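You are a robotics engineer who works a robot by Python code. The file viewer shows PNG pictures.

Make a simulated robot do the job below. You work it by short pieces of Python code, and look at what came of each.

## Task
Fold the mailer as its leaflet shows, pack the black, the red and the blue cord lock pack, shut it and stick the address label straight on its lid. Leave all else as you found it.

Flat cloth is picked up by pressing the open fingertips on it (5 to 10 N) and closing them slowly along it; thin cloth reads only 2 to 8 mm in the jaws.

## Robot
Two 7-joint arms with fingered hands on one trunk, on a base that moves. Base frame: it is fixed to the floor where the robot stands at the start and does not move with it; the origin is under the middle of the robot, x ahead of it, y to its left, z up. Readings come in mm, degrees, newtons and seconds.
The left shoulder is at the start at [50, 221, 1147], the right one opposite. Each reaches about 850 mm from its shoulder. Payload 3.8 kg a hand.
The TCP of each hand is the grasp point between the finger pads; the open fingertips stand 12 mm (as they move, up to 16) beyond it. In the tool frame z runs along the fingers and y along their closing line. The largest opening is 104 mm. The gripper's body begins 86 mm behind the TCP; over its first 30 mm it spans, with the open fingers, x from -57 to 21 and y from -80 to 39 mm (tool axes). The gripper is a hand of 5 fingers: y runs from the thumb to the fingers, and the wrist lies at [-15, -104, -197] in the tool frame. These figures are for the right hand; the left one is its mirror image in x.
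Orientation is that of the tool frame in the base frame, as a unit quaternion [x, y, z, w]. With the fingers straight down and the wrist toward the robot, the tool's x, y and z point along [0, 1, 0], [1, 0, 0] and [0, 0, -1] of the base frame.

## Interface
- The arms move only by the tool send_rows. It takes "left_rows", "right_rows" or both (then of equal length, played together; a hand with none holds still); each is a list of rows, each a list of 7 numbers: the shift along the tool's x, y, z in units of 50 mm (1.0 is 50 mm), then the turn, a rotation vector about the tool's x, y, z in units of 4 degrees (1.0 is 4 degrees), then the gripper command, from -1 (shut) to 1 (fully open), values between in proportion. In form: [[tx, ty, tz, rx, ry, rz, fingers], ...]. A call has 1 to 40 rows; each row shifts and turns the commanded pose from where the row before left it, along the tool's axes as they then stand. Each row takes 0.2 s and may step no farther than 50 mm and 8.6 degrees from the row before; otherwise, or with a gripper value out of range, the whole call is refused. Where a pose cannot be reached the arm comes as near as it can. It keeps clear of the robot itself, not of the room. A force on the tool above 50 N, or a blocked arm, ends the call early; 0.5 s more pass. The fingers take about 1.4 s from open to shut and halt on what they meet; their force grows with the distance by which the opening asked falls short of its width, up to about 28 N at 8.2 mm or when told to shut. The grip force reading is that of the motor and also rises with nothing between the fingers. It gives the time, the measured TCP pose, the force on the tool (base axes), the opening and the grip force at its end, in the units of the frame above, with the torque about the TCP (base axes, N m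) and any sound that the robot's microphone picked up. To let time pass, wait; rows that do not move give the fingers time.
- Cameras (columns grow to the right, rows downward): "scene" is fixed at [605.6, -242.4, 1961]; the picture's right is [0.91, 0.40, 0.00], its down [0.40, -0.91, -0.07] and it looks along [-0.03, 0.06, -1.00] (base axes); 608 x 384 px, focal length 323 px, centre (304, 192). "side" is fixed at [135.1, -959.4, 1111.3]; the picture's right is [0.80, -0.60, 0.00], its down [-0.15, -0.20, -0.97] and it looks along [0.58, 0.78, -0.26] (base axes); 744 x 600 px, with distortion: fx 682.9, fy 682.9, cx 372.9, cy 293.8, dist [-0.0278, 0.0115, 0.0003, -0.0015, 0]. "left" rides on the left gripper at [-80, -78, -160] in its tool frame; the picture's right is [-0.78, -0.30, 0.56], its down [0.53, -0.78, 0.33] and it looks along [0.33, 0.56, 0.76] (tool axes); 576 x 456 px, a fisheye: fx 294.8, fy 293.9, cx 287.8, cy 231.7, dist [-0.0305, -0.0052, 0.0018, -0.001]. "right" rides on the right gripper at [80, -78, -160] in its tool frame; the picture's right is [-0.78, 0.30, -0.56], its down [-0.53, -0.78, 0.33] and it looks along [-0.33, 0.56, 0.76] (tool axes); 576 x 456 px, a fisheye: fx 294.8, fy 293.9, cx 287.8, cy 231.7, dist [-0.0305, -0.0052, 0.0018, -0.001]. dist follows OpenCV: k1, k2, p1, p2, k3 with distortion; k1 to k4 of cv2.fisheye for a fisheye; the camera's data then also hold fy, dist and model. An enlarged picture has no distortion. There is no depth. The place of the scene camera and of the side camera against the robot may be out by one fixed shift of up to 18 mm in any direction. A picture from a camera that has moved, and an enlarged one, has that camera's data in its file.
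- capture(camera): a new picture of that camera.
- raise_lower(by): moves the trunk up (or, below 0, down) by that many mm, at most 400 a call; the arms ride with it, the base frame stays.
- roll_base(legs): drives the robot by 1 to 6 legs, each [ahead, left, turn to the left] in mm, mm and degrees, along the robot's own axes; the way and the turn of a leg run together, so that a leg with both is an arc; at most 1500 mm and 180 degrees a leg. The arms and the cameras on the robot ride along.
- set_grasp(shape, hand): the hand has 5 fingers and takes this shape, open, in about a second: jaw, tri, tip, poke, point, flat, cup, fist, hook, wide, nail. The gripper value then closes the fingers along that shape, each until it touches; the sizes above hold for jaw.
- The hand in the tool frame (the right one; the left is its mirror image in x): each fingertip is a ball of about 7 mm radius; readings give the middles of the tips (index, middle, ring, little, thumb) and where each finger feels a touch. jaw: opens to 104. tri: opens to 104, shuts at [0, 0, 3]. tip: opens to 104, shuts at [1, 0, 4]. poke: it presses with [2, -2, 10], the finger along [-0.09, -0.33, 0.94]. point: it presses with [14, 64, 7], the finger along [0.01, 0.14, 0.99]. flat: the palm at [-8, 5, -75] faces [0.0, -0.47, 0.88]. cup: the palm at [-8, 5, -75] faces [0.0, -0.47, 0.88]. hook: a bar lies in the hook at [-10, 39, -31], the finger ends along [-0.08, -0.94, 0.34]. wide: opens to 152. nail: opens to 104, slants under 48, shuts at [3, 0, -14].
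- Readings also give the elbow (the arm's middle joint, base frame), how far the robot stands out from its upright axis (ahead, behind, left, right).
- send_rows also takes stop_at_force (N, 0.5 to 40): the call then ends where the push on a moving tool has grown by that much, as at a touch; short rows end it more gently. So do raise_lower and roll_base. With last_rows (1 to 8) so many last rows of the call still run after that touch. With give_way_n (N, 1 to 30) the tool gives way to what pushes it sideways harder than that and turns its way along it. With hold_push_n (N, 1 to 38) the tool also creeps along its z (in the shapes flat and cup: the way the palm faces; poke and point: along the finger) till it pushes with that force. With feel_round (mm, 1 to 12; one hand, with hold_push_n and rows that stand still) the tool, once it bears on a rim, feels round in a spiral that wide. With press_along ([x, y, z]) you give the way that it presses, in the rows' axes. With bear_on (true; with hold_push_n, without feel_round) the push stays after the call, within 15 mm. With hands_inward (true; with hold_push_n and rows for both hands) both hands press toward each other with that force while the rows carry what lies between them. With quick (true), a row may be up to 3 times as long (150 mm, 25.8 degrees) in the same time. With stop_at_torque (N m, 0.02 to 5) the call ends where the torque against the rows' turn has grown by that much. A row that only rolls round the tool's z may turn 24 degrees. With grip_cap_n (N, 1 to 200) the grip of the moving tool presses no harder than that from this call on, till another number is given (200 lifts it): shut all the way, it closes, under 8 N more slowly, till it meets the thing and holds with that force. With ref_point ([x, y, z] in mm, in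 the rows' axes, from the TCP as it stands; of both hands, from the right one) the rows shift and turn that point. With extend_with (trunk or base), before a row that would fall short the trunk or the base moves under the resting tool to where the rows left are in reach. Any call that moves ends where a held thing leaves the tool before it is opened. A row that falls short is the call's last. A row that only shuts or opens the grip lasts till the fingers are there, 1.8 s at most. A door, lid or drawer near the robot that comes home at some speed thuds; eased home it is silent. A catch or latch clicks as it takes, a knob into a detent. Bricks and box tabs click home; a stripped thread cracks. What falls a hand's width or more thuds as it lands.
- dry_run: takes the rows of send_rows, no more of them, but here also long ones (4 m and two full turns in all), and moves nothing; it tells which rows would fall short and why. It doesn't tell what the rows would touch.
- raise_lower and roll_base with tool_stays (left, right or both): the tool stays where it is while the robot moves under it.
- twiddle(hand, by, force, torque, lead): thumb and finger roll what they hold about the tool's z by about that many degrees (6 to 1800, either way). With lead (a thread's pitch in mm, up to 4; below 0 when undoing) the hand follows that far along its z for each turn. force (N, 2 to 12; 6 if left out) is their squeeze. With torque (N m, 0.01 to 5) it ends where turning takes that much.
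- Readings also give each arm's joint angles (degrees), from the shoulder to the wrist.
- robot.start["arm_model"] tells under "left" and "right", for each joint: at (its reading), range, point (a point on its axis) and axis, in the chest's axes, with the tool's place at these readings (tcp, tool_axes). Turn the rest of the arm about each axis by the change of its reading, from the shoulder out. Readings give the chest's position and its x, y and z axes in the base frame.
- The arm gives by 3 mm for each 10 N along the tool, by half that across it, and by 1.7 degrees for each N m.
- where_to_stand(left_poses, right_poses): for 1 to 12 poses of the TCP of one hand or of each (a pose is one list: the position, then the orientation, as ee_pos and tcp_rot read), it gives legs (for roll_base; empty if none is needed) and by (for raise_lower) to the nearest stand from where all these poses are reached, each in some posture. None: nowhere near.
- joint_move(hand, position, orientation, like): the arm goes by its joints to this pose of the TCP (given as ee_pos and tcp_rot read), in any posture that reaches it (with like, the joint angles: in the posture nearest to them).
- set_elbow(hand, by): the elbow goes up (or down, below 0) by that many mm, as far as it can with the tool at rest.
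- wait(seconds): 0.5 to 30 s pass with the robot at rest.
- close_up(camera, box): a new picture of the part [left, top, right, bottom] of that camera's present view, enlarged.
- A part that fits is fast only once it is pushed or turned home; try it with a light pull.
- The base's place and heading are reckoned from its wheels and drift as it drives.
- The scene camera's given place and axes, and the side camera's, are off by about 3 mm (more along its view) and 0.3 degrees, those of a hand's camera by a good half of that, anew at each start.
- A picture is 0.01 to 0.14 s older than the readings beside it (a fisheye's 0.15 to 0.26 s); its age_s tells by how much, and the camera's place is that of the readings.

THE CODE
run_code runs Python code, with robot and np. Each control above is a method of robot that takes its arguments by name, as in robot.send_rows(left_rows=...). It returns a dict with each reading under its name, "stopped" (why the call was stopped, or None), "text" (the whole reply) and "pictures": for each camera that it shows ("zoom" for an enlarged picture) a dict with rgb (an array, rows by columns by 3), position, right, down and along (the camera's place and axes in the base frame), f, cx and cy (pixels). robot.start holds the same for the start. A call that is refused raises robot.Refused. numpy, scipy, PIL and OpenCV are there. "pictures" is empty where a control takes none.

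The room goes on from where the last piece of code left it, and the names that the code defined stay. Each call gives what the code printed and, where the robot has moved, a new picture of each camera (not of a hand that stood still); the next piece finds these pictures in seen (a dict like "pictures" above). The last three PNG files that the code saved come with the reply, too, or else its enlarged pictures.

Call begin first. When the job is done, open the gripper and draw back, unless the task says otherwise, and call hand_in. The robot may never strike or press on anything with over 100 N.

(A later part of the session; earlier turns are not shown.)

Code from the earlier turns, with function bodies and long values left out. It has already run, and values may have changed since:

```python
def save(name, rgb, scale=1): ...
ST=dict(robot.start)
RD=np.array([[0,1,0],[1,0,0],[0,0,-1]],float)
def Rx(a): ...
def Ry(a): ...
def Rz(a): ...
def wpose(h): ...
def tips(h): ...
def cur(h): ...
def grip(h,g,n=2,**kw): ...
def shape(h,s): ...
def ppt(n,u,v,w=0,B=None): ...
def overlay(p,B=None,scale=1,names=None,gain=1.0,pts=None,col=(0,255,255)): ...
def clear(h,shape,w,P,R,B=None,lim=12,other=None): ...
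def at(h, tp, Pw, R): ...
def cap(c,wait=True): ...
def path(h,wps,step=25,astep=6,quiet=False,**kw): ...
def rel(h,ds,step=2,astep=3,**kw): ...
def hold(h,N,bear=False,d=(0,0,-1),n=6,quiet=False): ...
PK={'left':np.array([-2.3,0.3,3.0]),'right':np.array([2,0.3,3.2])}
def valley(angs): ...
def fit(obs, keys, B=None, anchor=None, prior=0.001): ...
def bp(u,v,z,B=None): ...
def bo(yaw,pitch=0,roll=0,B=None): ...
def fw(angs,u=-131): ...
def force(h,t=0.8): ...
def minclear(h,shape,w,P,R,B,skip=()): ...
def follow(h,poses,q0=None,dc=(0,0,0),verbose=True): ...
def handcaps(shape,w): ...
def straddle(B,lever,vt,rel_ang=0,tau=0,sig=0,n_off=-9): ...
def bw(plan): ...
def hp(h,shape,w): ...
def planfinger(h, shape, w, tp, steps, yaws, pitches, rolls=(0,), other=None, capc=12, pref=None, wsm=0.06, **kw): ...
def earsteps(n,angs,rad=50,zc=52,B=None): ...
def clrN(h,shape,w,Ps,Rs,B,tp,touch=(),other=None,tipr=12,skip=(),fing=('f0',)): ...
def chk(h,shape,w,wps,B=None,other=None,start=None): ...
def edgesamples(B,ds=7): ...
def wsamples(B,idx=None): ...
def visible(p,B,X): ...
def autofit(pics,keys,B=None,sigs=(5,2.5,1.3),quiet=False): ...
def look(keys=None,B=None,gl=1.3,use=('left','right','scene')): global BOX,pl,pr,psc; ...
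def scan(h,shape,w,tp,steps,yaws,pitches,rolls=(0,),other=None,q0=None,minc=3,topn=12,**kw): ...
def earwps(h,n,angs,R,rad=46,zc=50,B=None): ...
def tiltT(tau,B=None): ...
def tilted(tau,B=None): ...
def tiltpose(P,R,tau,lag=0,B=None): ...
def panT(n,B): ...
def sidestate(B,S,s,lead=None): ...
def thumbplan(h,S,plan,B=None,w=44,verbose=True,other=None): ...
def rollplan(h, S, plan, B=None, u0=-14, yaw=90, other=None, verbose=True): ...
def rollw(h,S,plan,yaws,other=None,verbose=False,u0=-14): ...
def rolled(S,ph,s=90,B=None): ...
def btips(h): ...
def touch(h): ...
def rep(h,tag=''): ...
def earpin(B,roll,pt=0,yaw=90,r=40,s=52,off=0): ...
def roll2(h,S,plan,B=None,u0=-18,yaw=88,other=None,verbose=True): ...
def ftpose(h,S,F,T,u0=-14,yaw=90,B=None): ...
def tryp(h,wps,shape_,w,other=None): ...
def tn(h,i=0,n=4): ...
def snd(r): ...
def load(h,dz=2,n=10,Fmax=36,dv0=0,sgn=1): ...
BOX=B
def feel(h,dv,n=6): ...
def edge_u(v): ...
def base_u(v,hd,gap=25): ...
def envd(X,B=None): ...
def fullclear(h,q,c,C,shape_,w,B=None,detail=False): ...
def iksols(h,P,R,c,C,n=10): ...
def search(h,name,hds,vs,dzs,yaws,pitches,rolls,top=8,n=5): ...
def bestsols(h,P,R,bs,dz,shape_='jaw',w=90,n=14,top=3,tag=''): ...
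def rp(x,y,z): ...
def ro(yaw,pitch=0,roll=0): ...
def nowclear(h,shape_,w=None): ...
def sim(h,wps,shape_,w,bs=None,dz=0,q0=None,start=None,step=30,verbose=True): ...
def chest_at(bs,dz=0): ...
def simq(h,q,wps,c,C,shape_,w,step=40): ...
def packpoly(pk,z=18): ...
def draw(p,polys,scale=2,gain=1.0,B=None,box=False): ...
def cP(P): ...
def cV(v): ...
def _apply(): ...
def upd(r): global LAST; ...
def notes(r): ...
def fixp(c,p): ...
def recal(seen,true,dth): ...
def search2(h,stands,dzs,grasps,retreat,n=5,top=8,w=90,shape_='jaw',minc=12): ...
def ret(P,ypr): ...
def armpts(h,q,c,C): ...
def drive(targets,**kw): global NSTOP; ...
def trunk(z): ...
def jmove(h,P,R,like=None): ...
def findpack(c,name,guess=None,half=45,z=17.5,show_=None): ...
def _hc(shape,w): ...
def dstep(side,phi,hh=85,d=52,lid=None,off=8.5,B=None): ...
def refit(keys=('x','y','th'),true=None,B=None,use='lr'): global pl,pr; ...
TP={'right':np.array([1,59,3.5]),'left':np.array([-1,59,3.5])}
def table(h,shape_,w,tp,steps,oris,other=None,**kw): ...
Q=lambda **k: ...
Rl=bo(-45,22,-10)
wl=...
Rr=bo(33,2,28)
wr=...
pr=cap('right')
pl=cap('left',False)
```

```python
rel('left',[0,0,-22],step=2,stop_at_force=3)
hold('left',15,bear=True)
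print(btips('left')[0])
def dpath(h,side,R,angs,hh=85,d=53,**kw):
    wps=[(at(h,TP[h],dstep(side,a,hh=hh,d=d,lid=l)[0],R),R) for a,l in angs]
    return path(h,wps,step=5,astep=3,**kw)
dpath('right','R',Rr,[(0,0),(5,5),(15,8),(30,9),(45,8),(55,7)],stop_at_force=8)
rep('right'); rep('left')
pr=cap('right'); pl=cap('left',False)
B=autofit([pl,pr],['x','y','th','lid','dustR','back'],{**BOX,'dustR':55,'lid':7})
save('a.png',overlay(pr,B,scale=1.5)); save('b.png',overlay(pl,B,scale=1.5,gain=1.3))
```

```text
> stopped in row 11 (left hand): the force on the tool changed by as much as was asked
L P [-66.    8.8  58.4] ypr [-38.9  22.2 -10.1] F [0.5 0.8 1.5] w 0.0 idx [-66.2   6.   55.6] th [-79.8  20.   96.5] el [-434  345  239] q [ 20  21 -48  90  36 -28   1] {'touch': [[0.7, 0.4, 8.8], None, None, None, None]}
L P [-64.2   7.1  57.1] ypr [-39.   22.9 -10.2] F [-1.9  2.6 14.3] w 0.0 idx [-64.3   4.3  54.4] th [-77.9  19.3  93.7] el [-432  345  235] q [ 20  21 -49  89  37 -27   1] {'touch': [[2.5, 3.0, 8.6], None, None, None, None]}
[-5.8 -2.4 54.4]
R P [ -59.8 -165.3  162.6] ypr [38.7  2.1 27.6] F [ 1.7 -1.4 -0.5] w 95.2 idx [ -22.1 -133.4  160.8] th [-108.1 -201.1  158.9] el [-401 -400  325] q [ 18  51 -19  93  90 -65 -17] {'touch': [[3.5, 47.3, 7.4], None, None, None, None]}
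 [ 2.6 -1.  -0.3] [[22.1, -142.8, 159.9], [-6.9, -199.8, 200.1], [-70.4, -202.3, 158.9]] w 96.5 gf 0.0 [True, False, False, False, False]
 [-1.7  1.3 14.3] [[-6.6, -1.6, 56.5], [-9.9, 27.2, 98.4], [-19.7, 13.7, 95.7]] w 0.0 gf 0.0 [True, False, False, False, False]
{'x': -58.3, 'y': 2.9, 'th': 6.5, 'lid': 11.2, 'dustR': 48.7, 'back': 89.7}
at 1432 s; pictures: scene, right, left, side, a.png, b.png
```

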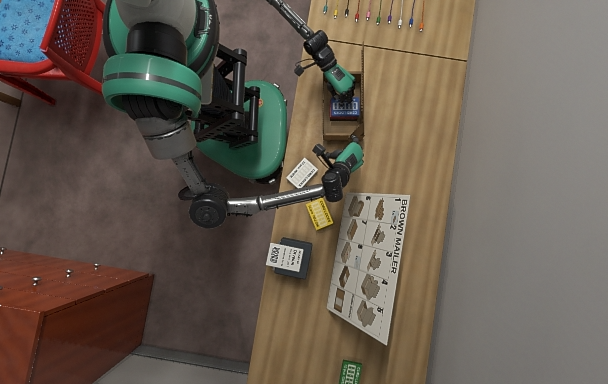

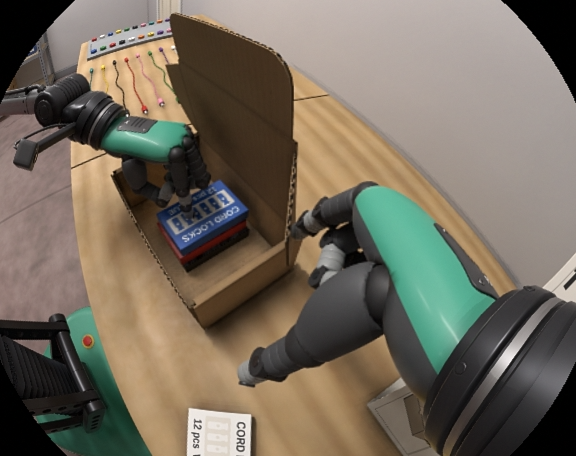

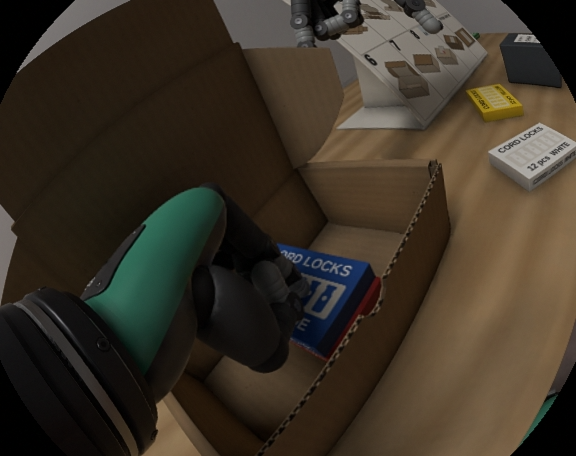

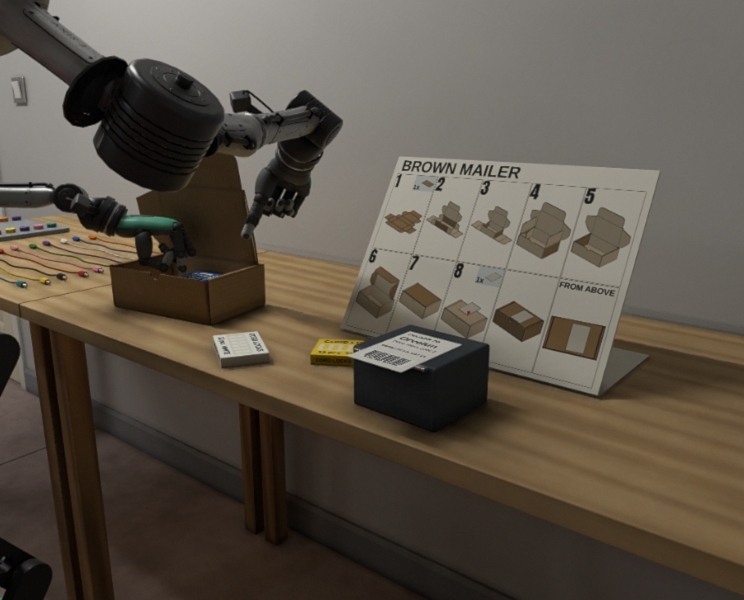

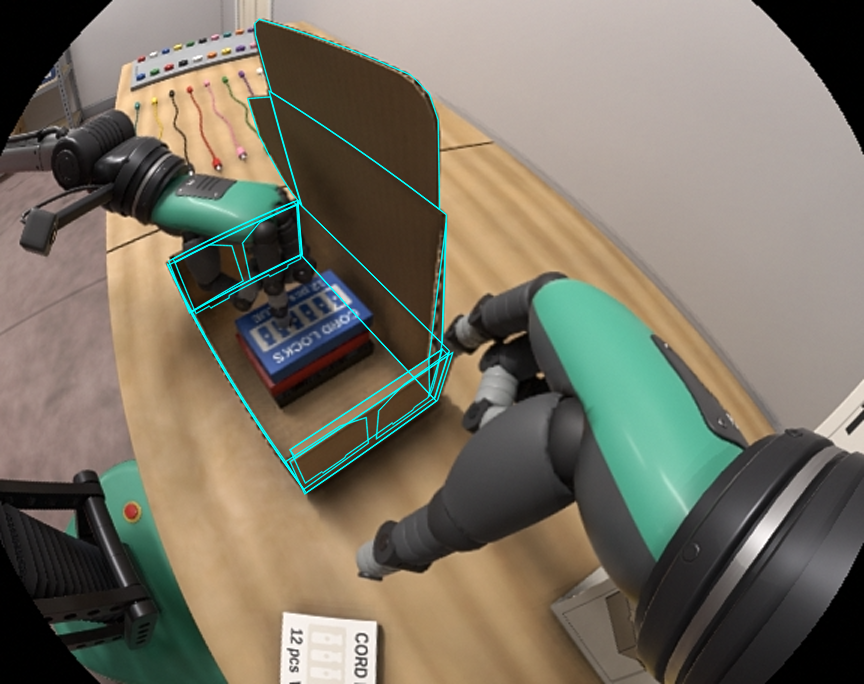

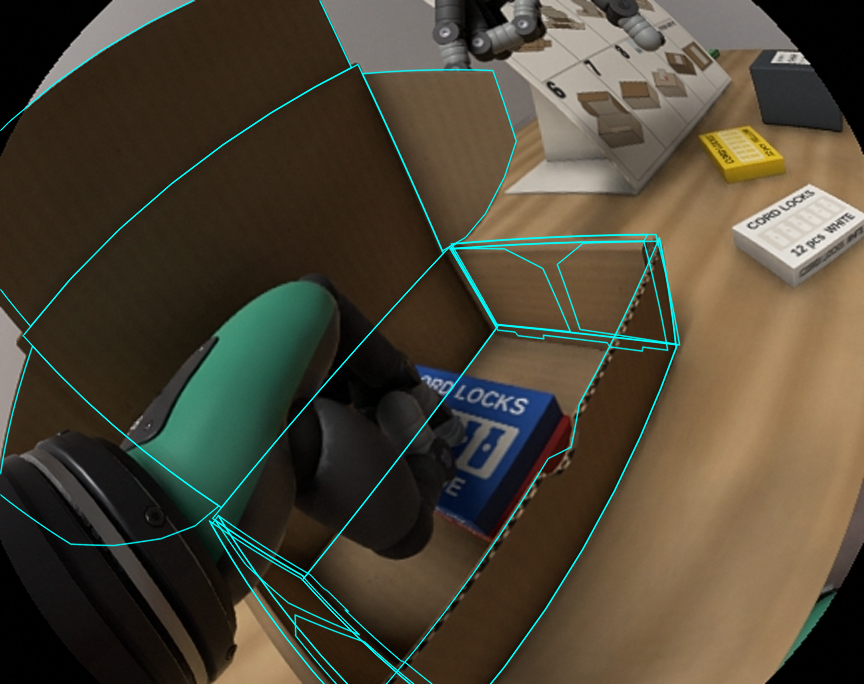

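```python
dpath('right','R',Rr,[(70,7),(85,6),(100,4),(112,3)],d=51,stop_at_force=8)
rep('right'); rep('left')
pr=cap('right'); pl=cap('left',False)
B=autofit([pl],['x','y','th','lid','dustR','back'],{**BOX,'dustR':104,'lid':5,'back':88})
B2=autofit([pr],['x','y','th','lid','dustR','back'],B)
save('a.png',overlay(pr,B2,scale=1.5)); save('b.png',overlay(pl,B,scale=1.5,gain=1.3))
```

```text
R P [ -70.8 -118.5  163.9] ypr [38.6  2.1 27.6] F [-0.9 -1.2  0.3] w 89.8 idx [-33.3 -86.3 162.2] th [-119.2 -154.2  160.3] el [-396 -394  315] q [ 19  49 -22  99  85 -62 -10] {'touch': [[3.7, 53.7, 11.7], None, None, None, None]}
 [-0.4 -2.6  0.6] [[15.7, -95.5, 162.2], [-13.1, -152.1, 201.1], [-76.5, -154.6, 159.9]] w 90.4 gf 0.1 [True, False, False, False, False]
 [-1.3  0.8 14.6] [[-6.6, -1.6, 56.4], [-9.9, 27.2, 98.3], [-19.7, 13.7, 95.6]] w 0.0 gf 0.1 [True, False, False, False, False]
{'x': -58.0, 'y': 7.5, 'th': 5.8, 'lid': 2.9, 'dustR': 106.7, 'back': 88.3}
{'x': -57.2, 'y': 3.4, 'th': 6.1, 'lid': -1.0, 'dustR': 108.6, 'back': 90.4}
at 1441 s; pictures: scene, right, side, a.png, b.png
```

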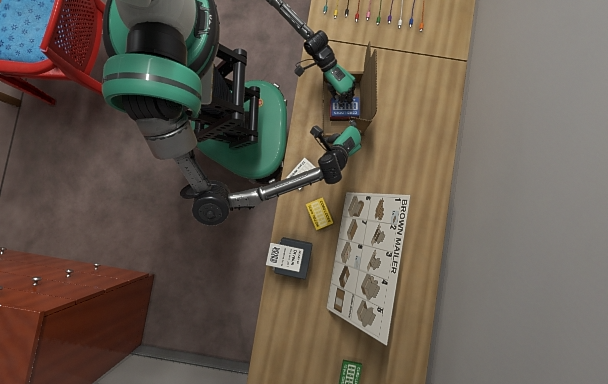

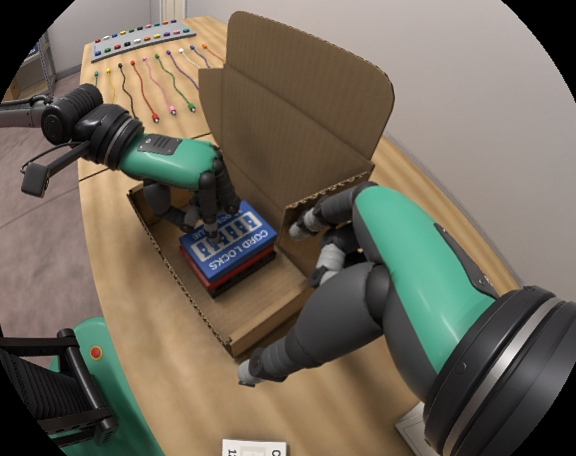

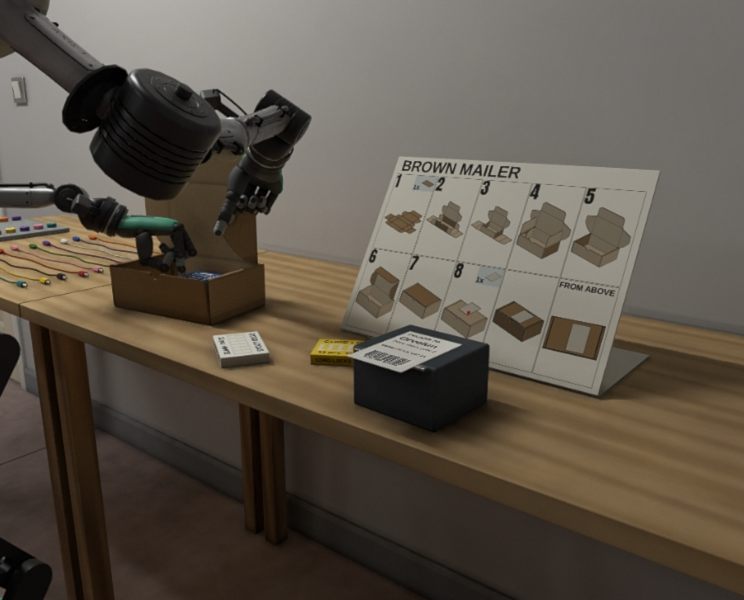

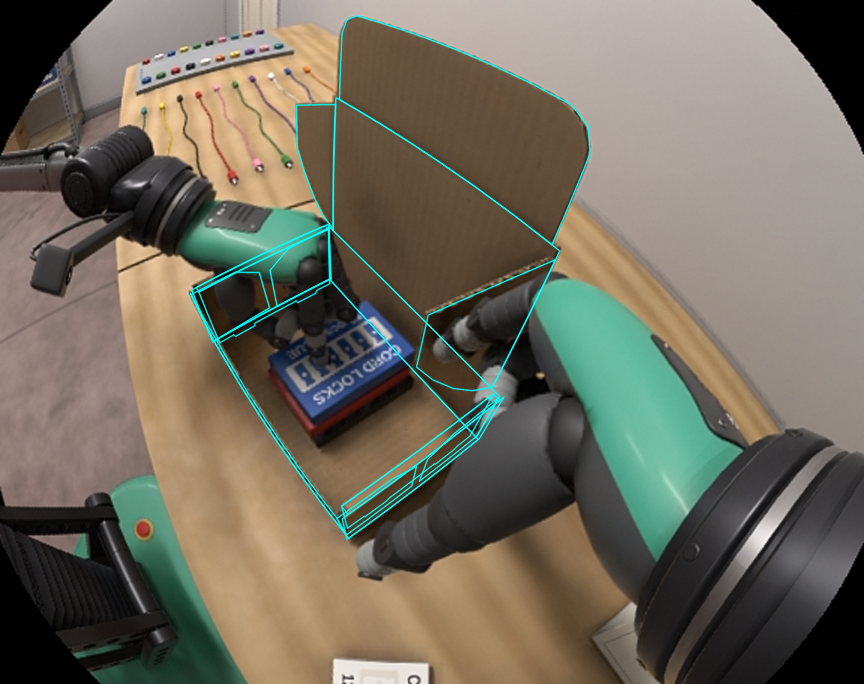

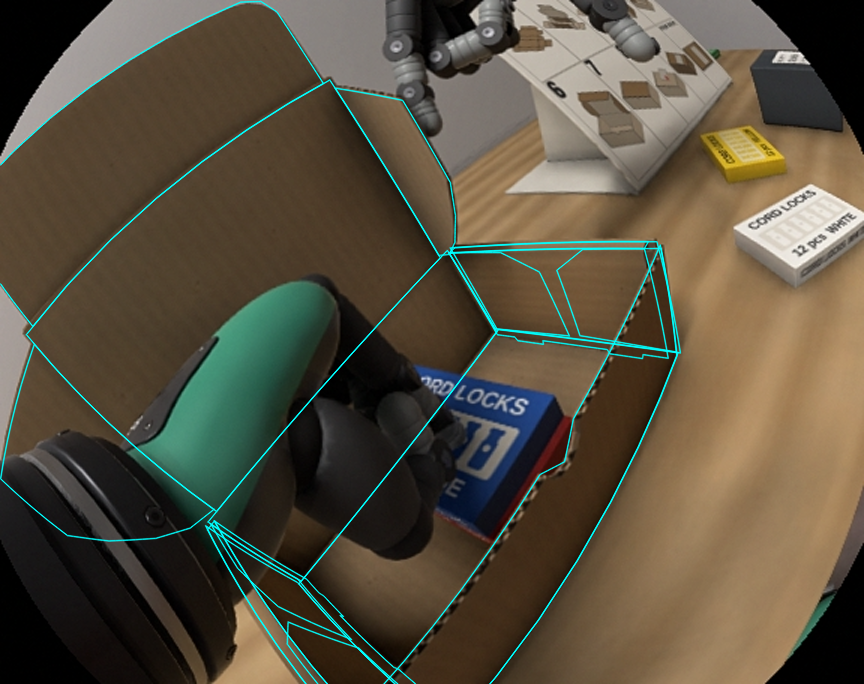

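```python
dpath('right','R',Rr,[(95,3),(75,2),(55,1)],d=51)
rep('right')
pr=cap('right'); pl=cap('left',False)
B=autofit([pl],['x','y','th','lid','dustR','back'],{**BOX,'dustR':78,'lid':2,'back':88})
B2=autofit([pr],['x','y','th','lid','dustR','back'],B)
save('a.png',overlay(pr,B2,scale=1.5)); save('b.png',overlay(pl,B,scale=1.5,gain=1.3))
```

```text
R P [ -49.  -163.6  164.2] ypr [38.7  2.1 27.7] F [-0.   1.   0.6] w 103.7 idx [  -2.4 -126.9  163.9] th [ -97.3 -199.4  160.6] el [-387 -395  318] q [ 21  49 -20  91  90 -66 -18] 
 [-0.3 -0.  -0.1] [[42.4, -139.3, 163.8], [4.1, -199.0, 201.6], [-59.4, -201.6, 160.5]] w 103.7 gf 0.1 []
{'x': -58.2, 'y': 7.7, 'th': 5.7, 'lid': 1.3, 'dustR': 83.5, 'back': 89.0}
{'x': -55.9, 'y': 4.5, 'th': 6.4, 'lid': -1.2, 'dustR': 84.6, 'back': 90.4}
at 1448 s; pictures: scene, right, side, a.png, b.png
```

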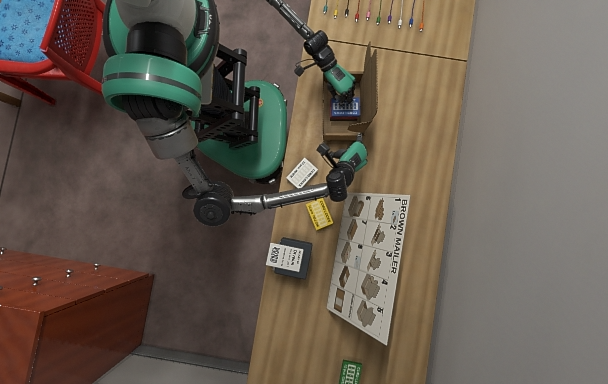

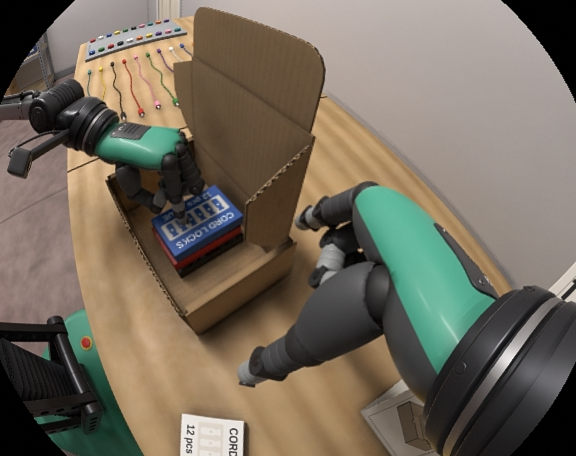

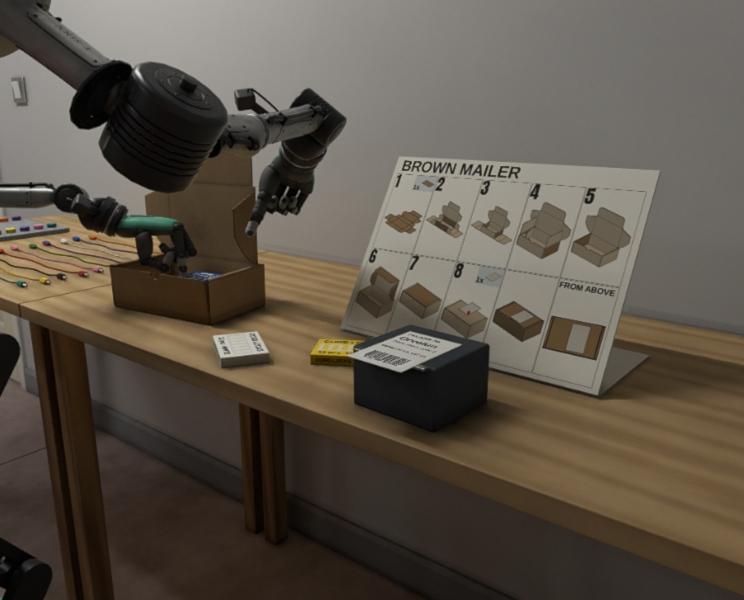

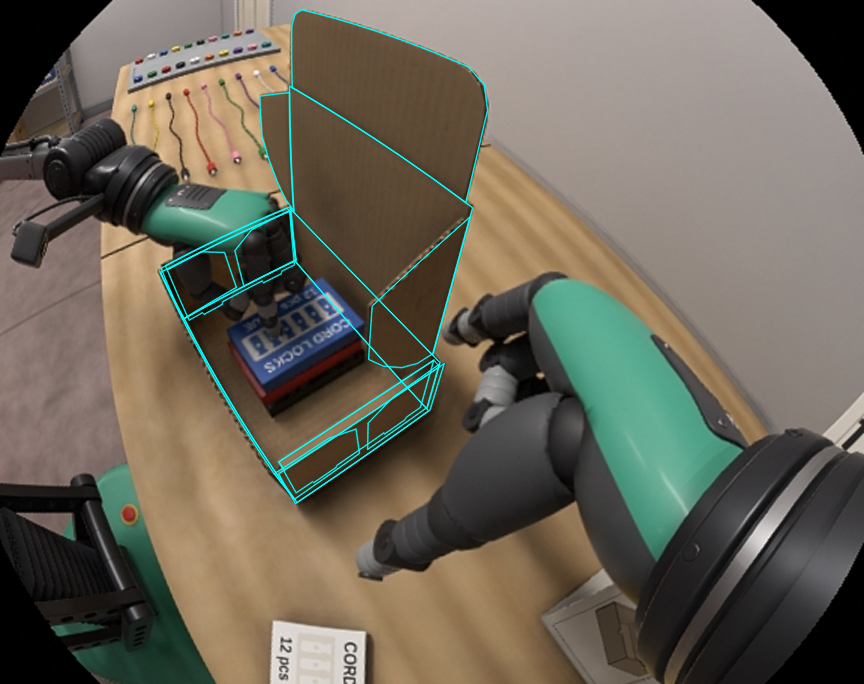

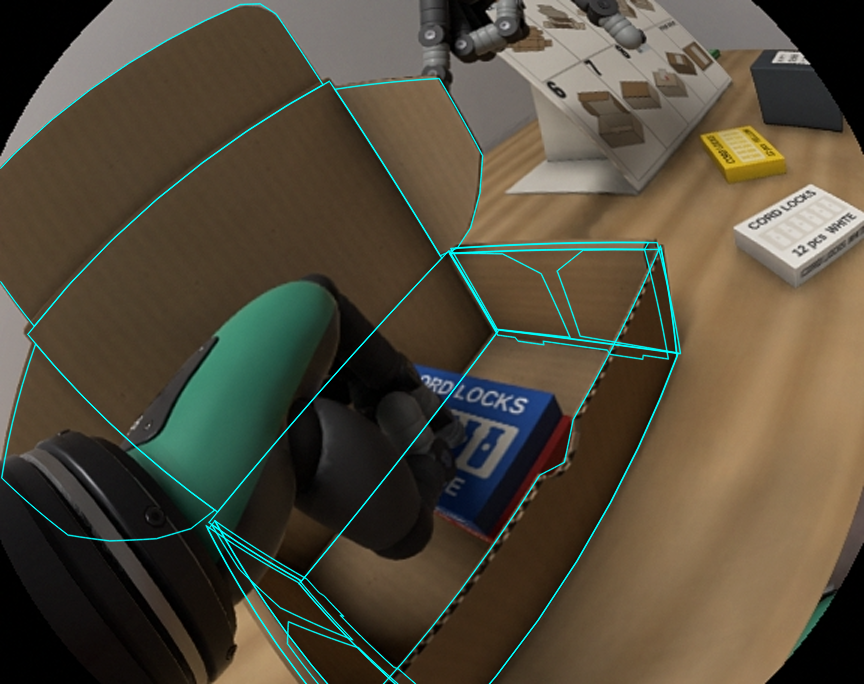

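```python
BOX.update(x=-58.0,y=6.5,th=5.9,back=89,lid=1,dustR=84,tuck=1)
def Rt(p,psi,B=None): return Rz((B or BOX)['th'])@Ry(-p)@Rx(psi)@RD
def tpose(beta,phi,p,psi=20,s=46,v=-40,back=88.5):
    B={**BOX,'back':back,'lid':beta+90-back,'tuck':phi}; R=Rt(p,psi)
    return at('right',(0,0,3),ppt('tuck',276.74+s,v,0,B),R),R,B
seqT=[(0,0,8),(2,10,28),(-2,30,46),(-8,55,62),(-12,75,70),(-14,92,76)]
oth=('left','poke',0,*wpose('left'))
for psi in(10,20,30):
    print('psi',psi)
    for s_ in seqT:
        P,R,B=tpose(*s_,psi=psi); print('  ',s_,clear('right','jaw',3,P,R,B,lim=25,other=oth))
    P,R,B=tpose(*seqT[0],psi=psi)
    sim('right',[(P+[0,0,60],R)]+[tpose(*s_,psi=psi)[:2] for s_ in seqT],'jaw',3)
```

```text
psi 10
   (0, 0, 8) {'tuck': ('f3', -2)}
   (2, 10, 28) {'tuck': ('f3', -3)}
   (-2, 30, 46) {'tuck': ('f3', -4)}
   (-8, 55, 62) {'tuck': ('f3', -3), 'hand': ('cam', 'cam', 31)}
   (-12, 75, 70) {'tuck': ('f3', -1), 'hand': ('cam', 'cam', 4)}
   (-14, 92, 76) {'tuck': ('t', -1), 'hand': ('cam', 'cam', -3)}
[ 16. -27. 318.] (-4.4, 'box:f1') err 0.0 mg 33 [ 57  41 -51 110  39 -77  55] el [-283. -345.  382.]
[ 16. -27. 258.] (-2.9, 'box:t') err 0.0 mg 34 [ 54  43 -57 109  35 -69  59] el [-295. -353.  372.]
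[  1. -28. 257.] (-9.0, 'box:f0') err 0.0 mg 23 [ 41  49 -57 121   4 -58  73] el [-339. -380.  348.]
[ -3. -29. 252.] (-4.8, 'box:f1') err 0.0 mg 22 [ 24  47 -51 121 -31 -48  85] el [-385. -376.  306.]
[ -1. -28. 241.] (-2.0, 'box:f1') err 0.0 mg 27 [ 11  39 -45 112 -71 -39 107] el [-427. -349.  266.]
[  0. -28. 229.] (-2.7, 'box:f1') err 0.0 mg 40 [ 12  37 -48 104 -91 -44 124] el [-423. -341.  261.]
[  1. -28. 216.] (-2.3, 'box:f1') err 0.0 mg 38 [ 18  38 -57  96 -99 -53 134] el [-404. -338.  267.]
psi 20
   (0, 0, 8) {'tuck': ('t', -1)}
   (2, 10, 28) {'tuck': ('t', -1)}
   (-2, 30, 46) {'tuck': ('t', -1)}
   (-8, 55, 62) {'tuck': ('t', -1)}
   (-12, 75, 70) {'tuck': ('t', -1), 'hand': ('cam', 'cam', 32)}
   (-14, 92, 76) {'tuck': ('t', -1), 'hand': ('cam', 'cam', 27)}
[ 16. -27. 318.] (-4.5, 'box:f1') err 0.0 mg 33 [ 50  43 -42 111  44 -70  53] el [-303. -355.  362.]
[ 16. -27. 258.] (-2.9, 'box:t') err 0.0 mg 34 [ 45  44 -47 109  40 -61  55] el [-317. -362.  351.]
[  1. -29. 257.] (-9.9, 'box:f2') err 0.0 mg 24 [ 30  49 -44 120  10 -46  68] el [-369. -385.  327.]
[ -2. -29. 252.] (-7.3, 'box:f2') err 0.0 mg 24 [ 11  42 -34 119 -24 -30  77] el [-427. -364.  277.]
[ -1. -29. 241.] (-5.1, 'box:f2') err 0.0 mg 29 [ -7  10 -12 110 -62   3  80] el [-512. -234.  209.]
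[  1. -29. 228.] (-6.0, 'box:f2') err 0.0 mg 20 [ -8  -3  -3 102 -48  22  55] el [-522. -170.  207.]
[  1. -29. 216.] (-5.7, 'box:f2') err 0.0 mg 20 [ -6  -3  -3  95 -32  31  37] el [-513. -173.  206.]
psi 30
   (0, 0, 8) {'tuck': ('t', -1)}
   (2, 10, 28) {'tuck': ('f0', -1)}
   (-2, 30, 46) {'tuck': ('f0', -2)}
   (-8, 55, 62) {'tuck': ('f0', -1)}
   (-12, 75, 70) {'tuck': ('t', -1)}
   (-14, 92, 76) {'tuck': ('t', -1), 'dustR': ('f3', 23)}
[ 16. -28. 318.] (-5.3, 'box:f1') err 0.0 mg 34 [ 42  43 -35 110  50 -62  51] el [-322. -361.  345.]
[ 16. -28. 258.] (-2.9, 'box:t') err 0.0 mg 35 [ 37  44 -39 108  47 -54  50] el [-338. -365.  332.]
[  1. -29. 257.] (-9.6, 'box:f1') err 0.0 mg 27 [ 21  47 -34 117  22 -34  57] el [-393. -381.  308.]
[ -2. -29. 252.] (-9.8, 'box:f2') err 0.0 mg 27 [  5  37 -24 115  -2 -15  57] el [-447. -350.  261.]
[ -1. -29. 241.] (-9.0, 'box:f2') err 0.0 mg 33 [ -3  22 -16 106 -15   9  50] el [-484. -290.  225.]
[  1. -29. 228.] (-8.4, 'box:f2') err 0.0 mg 39 [ -3  16 -13  98 -16  23  43] el [-488. -259.  215.]
[  1. -29. 216.] (-8.6, 'box:f2') err 0.0 mg 36 [ -1  13 -12  91 -14  33  37] el [-483. -244.  212.]
at 1448 s; pictures: none, as the robot has not moved
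```

```python
PSI=26
P,R,B=tpose(0,1,8,psi=PSI,s=44)
P0,R0=cur('right')
w=[(P0+[-15,-10,90],R0),(P0+[-15,20,190],bo(15,8,26))]
chk('right','tip',104,w,other=oth)
path('right',w,step=20,astep=5,quiet=True)
shape('right','jaw'); grip('right',50/52-1,n=2,grip_cap_n=200)
w=[(P+[0,0,85],R),(P+[0,0,45],R)]
chk('right','jaw',50,w+[(P,R)],other=oth)
path('right',w,step=20,astep=5)
print(btips('right'))
pr=cap('right'); pl=cap('left',False)
B2=autofit([pr],['x','y','th','lid','dustR','back','tuck'],BOX)
save('a.png',overlay(pr,B2,scale=1.5,pts=[ppt('tuck',276.74+44,-40,0,B2)]))
print(ppt('tuck',276.74+44,-40,0,B2),ppt('tuck',276.74+44,-40,0,B))
```

```text
clear [(21.8, 'dustR:f0'), (52.4, 'tuck:f0')]
clear [(49.9, 'tuck:f2'), (24.3, 'tuck:t'), (21.2, 'tuck:t')]
R P [ 14.3 -29.  303.7] ypr [10.   9.3 25.6] F [-0.4 -0.6  0.2] w 49.7 idx [ 45.1 -19.  308. ] th [-18.1 -31.3 296.6] el [-320 -354  334] q [ 40  41 -34 111  45 -65  50] 
[[ 99.9 -36.  308. ]
 [101.2 -50.8 300.5]
 [102.8 -66.9 296.6]
 [103.6 -85.6 301.1]
 [ 35.8 -41.7 296.6]]
{'x': -56.1, 'y': 8.0, 'th': 5.7, 'lid': -18.5, 'dustR': 83.3, 'back': 101.4, 'tuck': 8.8}
[ 16.61 -24.94 251.04] [ 15.61 -26.11 253.53]
at 1456 s; pictures: scene, right, side, a.png
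```

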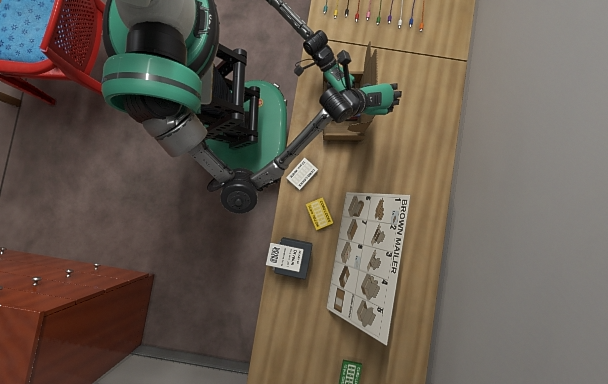

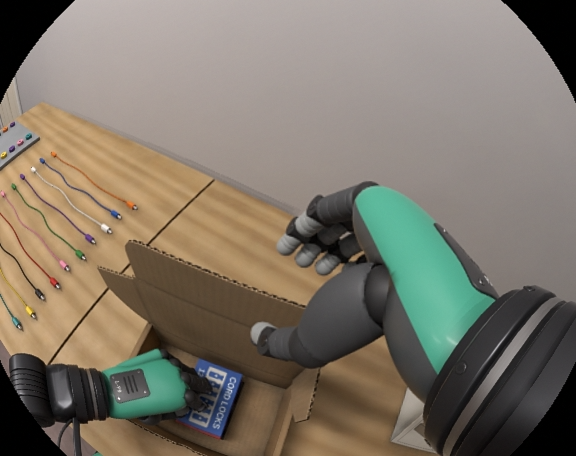

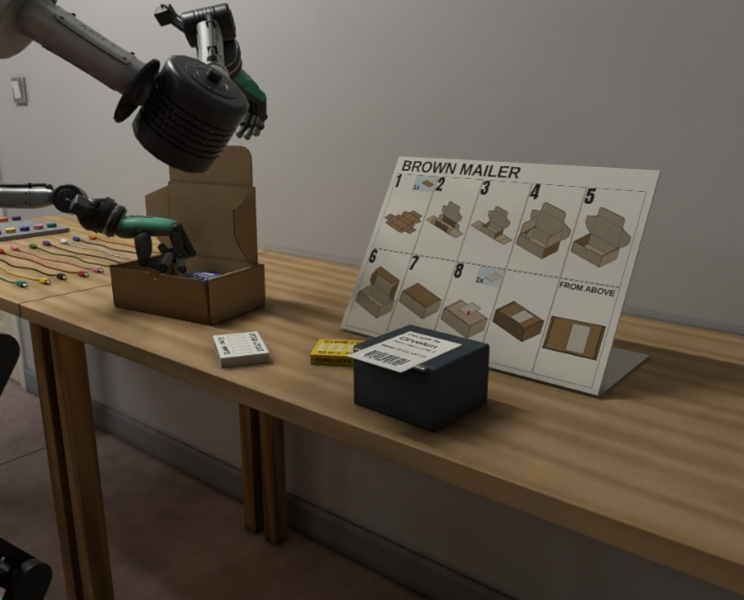

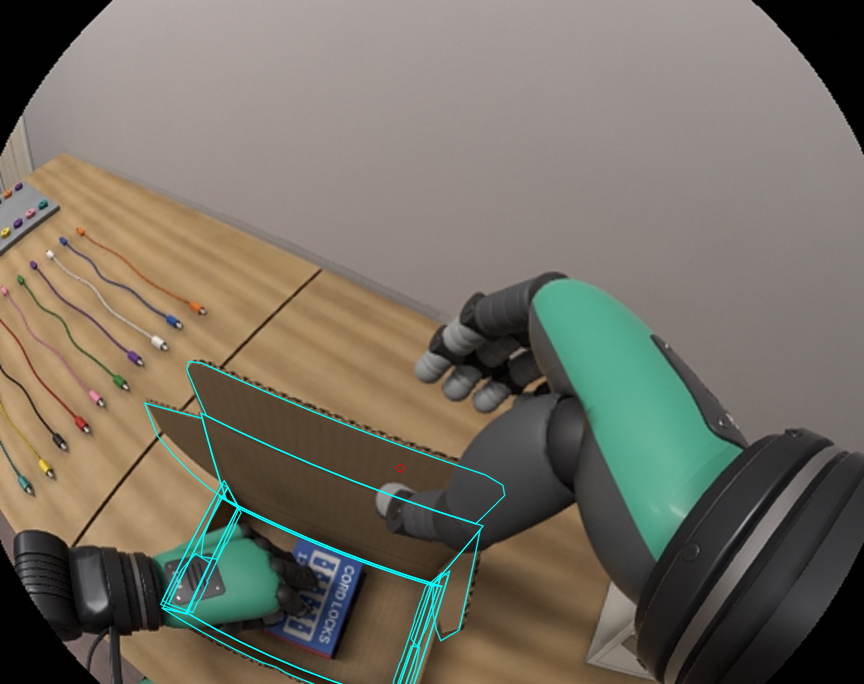

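```python
P,R,B=tpose(0,1,8,psi=PSI,s=47)
path('right',[(P,R)],step=8,stop_at_force=4)
grip('right',-1,n=4)
rep('right')
ws=[tpose(*s_,psi=PSI,s=47)[:2] for s_ in[(2,10,28),(-2,30,46)]]
path('right',ws,step=5,astep=2.5,stop_at_force=14)
rep('right'); rep('left'); print(ST['right_contact_torque'] if 'right_contact_torque' in ST else [k for k in ST if 'right' in k])
pr=cap('right'); pl=cap('left',False)
B=autofit([pl],['lid','tuck'],{**BOX,'lid':0,'tuck':28})
save('a.png',overlay(pr,B,scale=1.5)); save('b.png',overlay(pl,B,scale=1.5,gain=1.3))
```

```text
R P [ 13.9 -27.7 262.3] ypr [10.   9.3 25.6] F [-0.1  0.8  0.4] w 49.7 idx [ 44.7 -17.7 266.6] th [-18.5 -30.1 255.2] el [-335 -353  321] q [ 36  41 -36 109  42 -60  49] 
 [ 0.7 -2.2  0.6] [[72.3, -35.3, 259.5], [74.0, -48.3, 254.8], [60.1, -39.8, 256.9]] w 0.0 gf 27.8 [True, True, True, True, True]
off by [-1.1 -2.   3.3]
R P [ -3.9 -31.4 256.1] ypr [25.4 48.9 17.4] F [-1.6 -0.1  1.3] w 0.0 idx [  0.3 -22.8 259.4] th [ -8.7 -29.3 250.2] el [-447 -349  257] q [  5  36 -24 118  -6 -21  57] {'touch': [[8.6, 9.6, -13.0], [-9.1, -1.4, 1.2], [-26.7, -2.8, -1.9], [-42.5, -0.8, -14.5], [0.5, -3.2, 4.0]]}
 [-1.7 -1.   2.2] [[55.2, -35.1, 259.3], [59.3, -50.2, 253.3], [46.1, -42.1, 249.4]] w 0.0 gf 28.1 [True, True, True, True, True]
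 [-2.2  2.1 14.6] [[-7.1, -3.7, 54.5], [-12.2, 27.9, 95.4], [-22.5, 13.9, 92.9]] w 0.0 gf 0.0 [True, False, False, False, False]
['right_ee_pos', 'right_tcp_rot', 'right_contact_force', 'right_torque', 'right_grip_width', 'right_gripper_force', 'right_shape', 'right_fingertips', 'right_joint angles', 'right_elbow', 'right_mean force', "right joints allow a turn about the tool's z of", 'stopped in row 9 (right hand)', 'right_touch', 'stopped in row 6 (right hand)', 'stopped in row 13 (right hand)', 'stopped in row 12 (right hand)', 'right_still pressing with', 'stopped in row 18 (right hand)', 'stopped in row 4 (right hand)', 'right hand out of reach, approached as far as the arm can', 'stopped in row 8 (right hand)', 'stopped in row 14 (right hand)', 'stopped in row 10 (right hand)']
{'lid': 3.4, 'tuck': 16.0}
at 1467 s; pictures: scene, right, side, a.png, b.png
```

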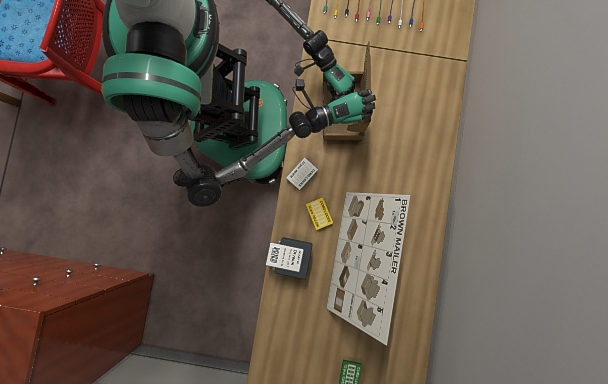

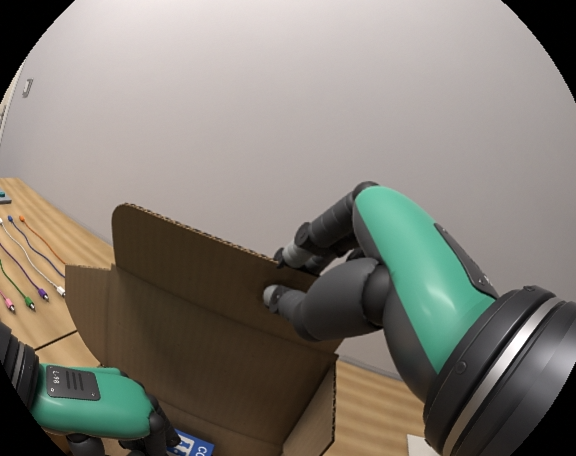

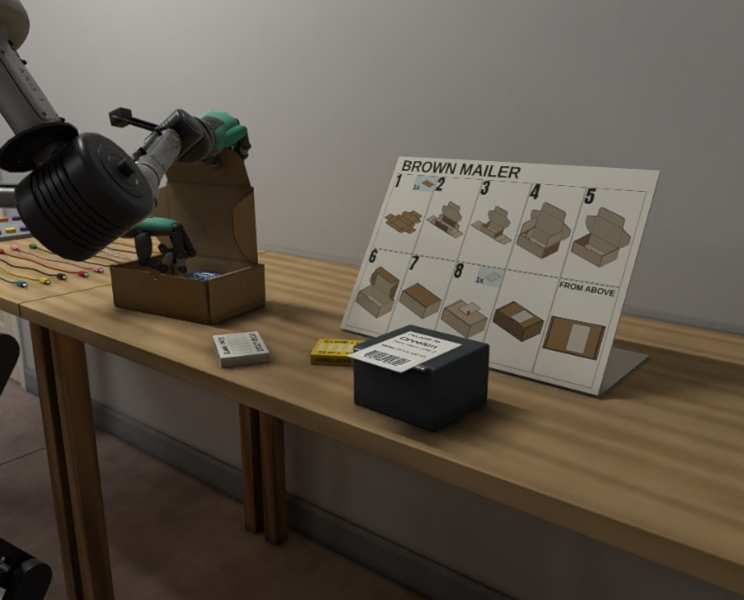

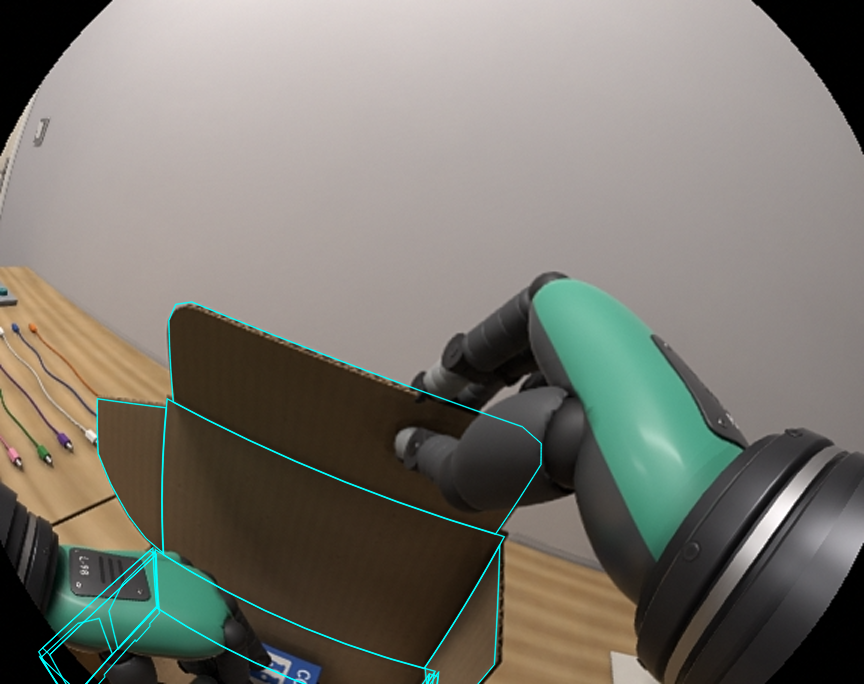

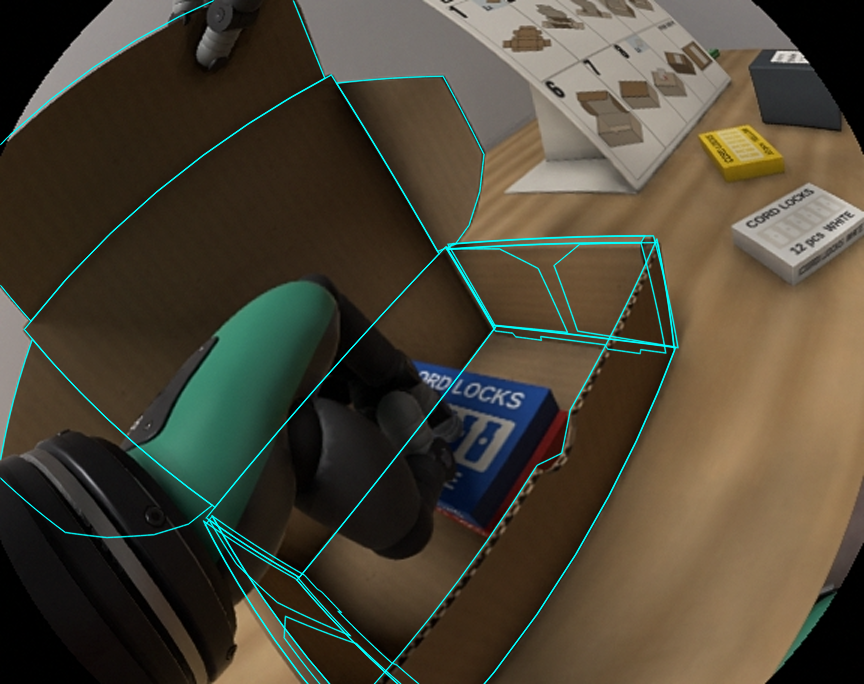

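```python
ws=[tpose(*s_,psi=PSI,s=47)[:2] for s_ in[(-6,48,58),(-10,65,67)]]
path('right',ws,step=4,astep=2.5,stop_at_force=14)
rep('right'); rep('left'); print(ST['right_torque'])
pr=cap('right'); pl=cap('left',False)
B=autofit([pl,pr],['lid','tuck','back'],{**BOX,'lid':-5,'tuck':56,'back':87})
save('a.png',overlay(pr,B,scale=1.5)); save('b.png',overlay(pl,B,scale=1.5,gain=1.3))
```

```text
off by [-3.1 -0.5  6.9]
R P [ -4.4 -29.7 242.4] ypr [30.3 69.7  9.1] F [-1.2  0.7  7.3] w 0.0 idx [ -1.8 -21.3 247.3] th [ -5.7 -28.6 236.1] el [-501 -253  212] q [ -6  14 -12 105 -22  14  46] {'touch': [[7.0, 2.9, 3.1], [-8.6, 0.2, 2.5], [-27.4, -1.2, -2.6], [-42.0, 0.3, -14.3], [1.0, -1.8, 4.2]]}
 [-1.8  0.6  7.3] [[53.2, -33.5, 247.0], [59.2, -48.6, 242.9], [48.5, -40.3, 235.8]] w 0.0 gf 28.1 [True, True, True, True, True]
 [-0.8  1.  15.3] [[-6.5, -3.6, 54.2], [-12.5, 28.2, 95.3], [-22.7, 14.3, 92.8]] w 0.0 gf 0.1 [True, False, False, False, False]
[-0.0981213294205672, -0.04440951151206838, 0.11]
{'lid': -2.9, 'tuck': 55.6, 'back': 87.7}
at 1471 s; pictures: scene, right, side, a.png, b.png
```

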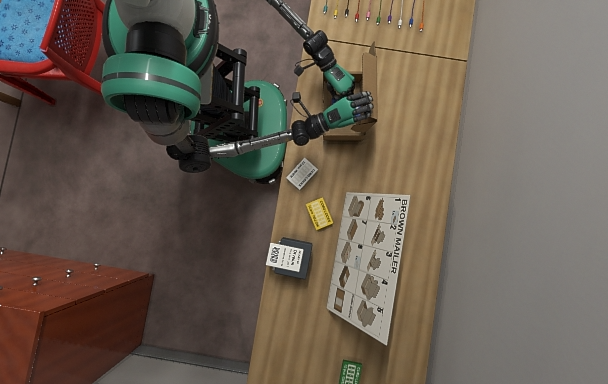

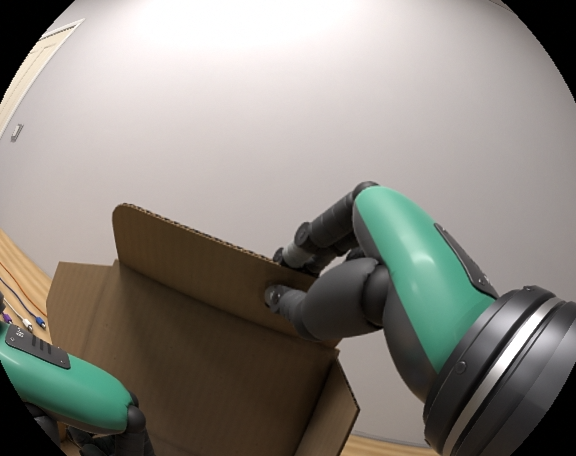

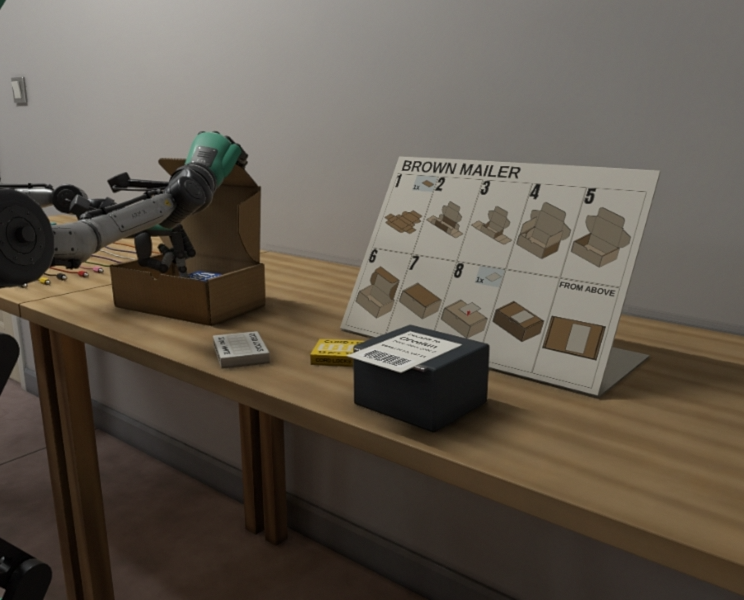

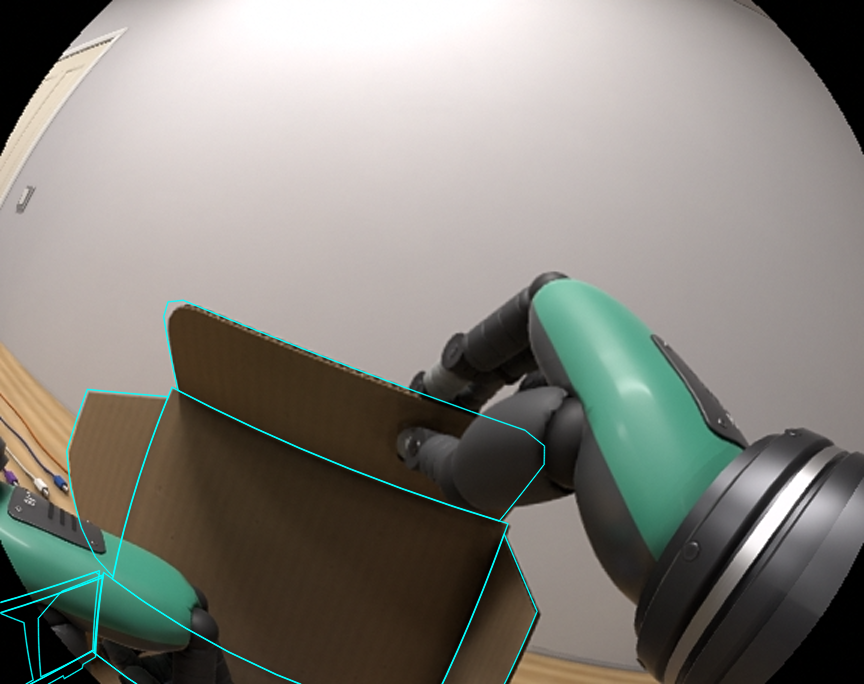

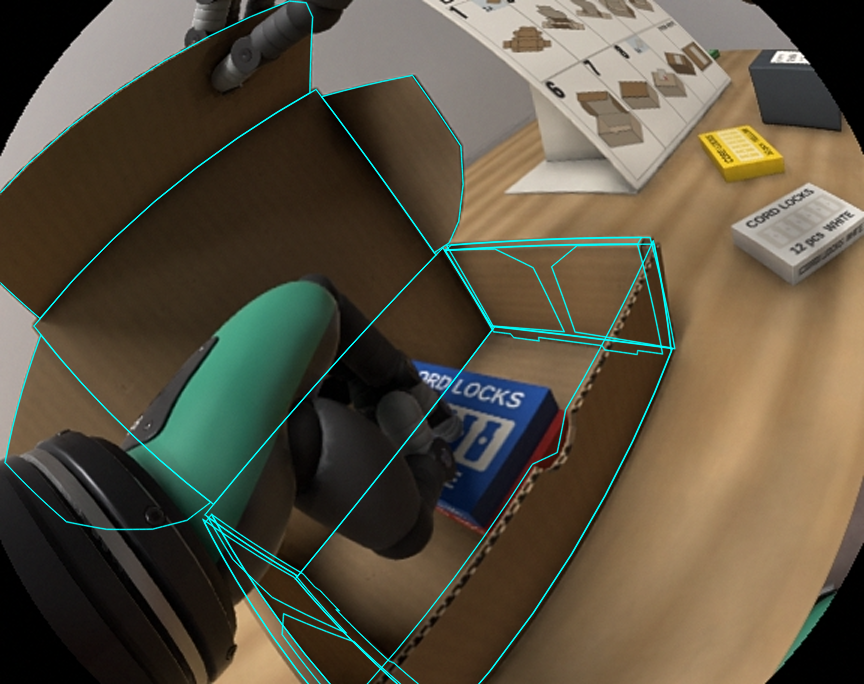

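```python
oth=('left','poke',0,*wpose('left'))
for s_ in[(-12,82,72),(-13,98,74)]:
    P,R,B=tpose(*s_,psi=PSI,s=47); print(clear('right','jaw',3,P,R,B,lim=25,other=oth))
ws=[tpose(*s_,psi=PSI,s=47)[:2] for s_ in[(-12,82,72),(-13,98,74)]]
path('right',ws,step=4,astep=2.5,stop_at_force=10)
rep('right'); rep('left'); print(ST['right_torque'])
pr=cap('right'); pl=cap('left',False)
B=autofit([pl,pr],['lid','tuck','back'],{**BOX,'lid':-7,'tuck':88,'back':87})
save('a.png',overlay(pr,B,scale=1.5)); save('b.png',overlay(pl,B,scale=1.5,gain=1.3))
```

```text
{'tuck': ('t', -1)}
{'tuck': ('f2', -2), 'dustR': ('f3', 20)}
off by [-0.6  0.8  6.6]
R P [ -3.4 -28.6 217.6] ypr [31.1 76.1  5.9] F [-0.6  0.2  6.8] w 0.0 idx [ -3.2 -21.7 220.2] th [ -2.  -27.7 208.3] el [-502 -224  208] q [ -5   8  -8  95 -23  30  39] {'touch': [[5.9, -0.9, 4.1], [-9.8, 0.3, 3.4], [-27.9, 0.1, 1.3], [-44.5, -0.9, -11.9], [-0.4, -4.5, 1.2]]}
 [-0.9  0.2  7.1] [[51.5, -33.7, 220.2], [59.8, -47.7, 219.6], [52.1, -39.9, 208.3]] w 0.0 gf 27.6 [True, True, True, True, True]
 [-0.8 -0.7 14.7] [[-6.8, -2.8, 53.2], [-12.1, 28.0, 95.3], [-22.4, 14.0, 92.8]] w 0.0 gf 0.1 [True, False, False, False, False]
[-0.1218628540466364, -0.18560561630405528, 0.02]
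{'lid': -3.2, 'tuck': 92.1, 'back': 84.7}
at 1475 s; pictures: scene, right, side, a.png, b.png
```

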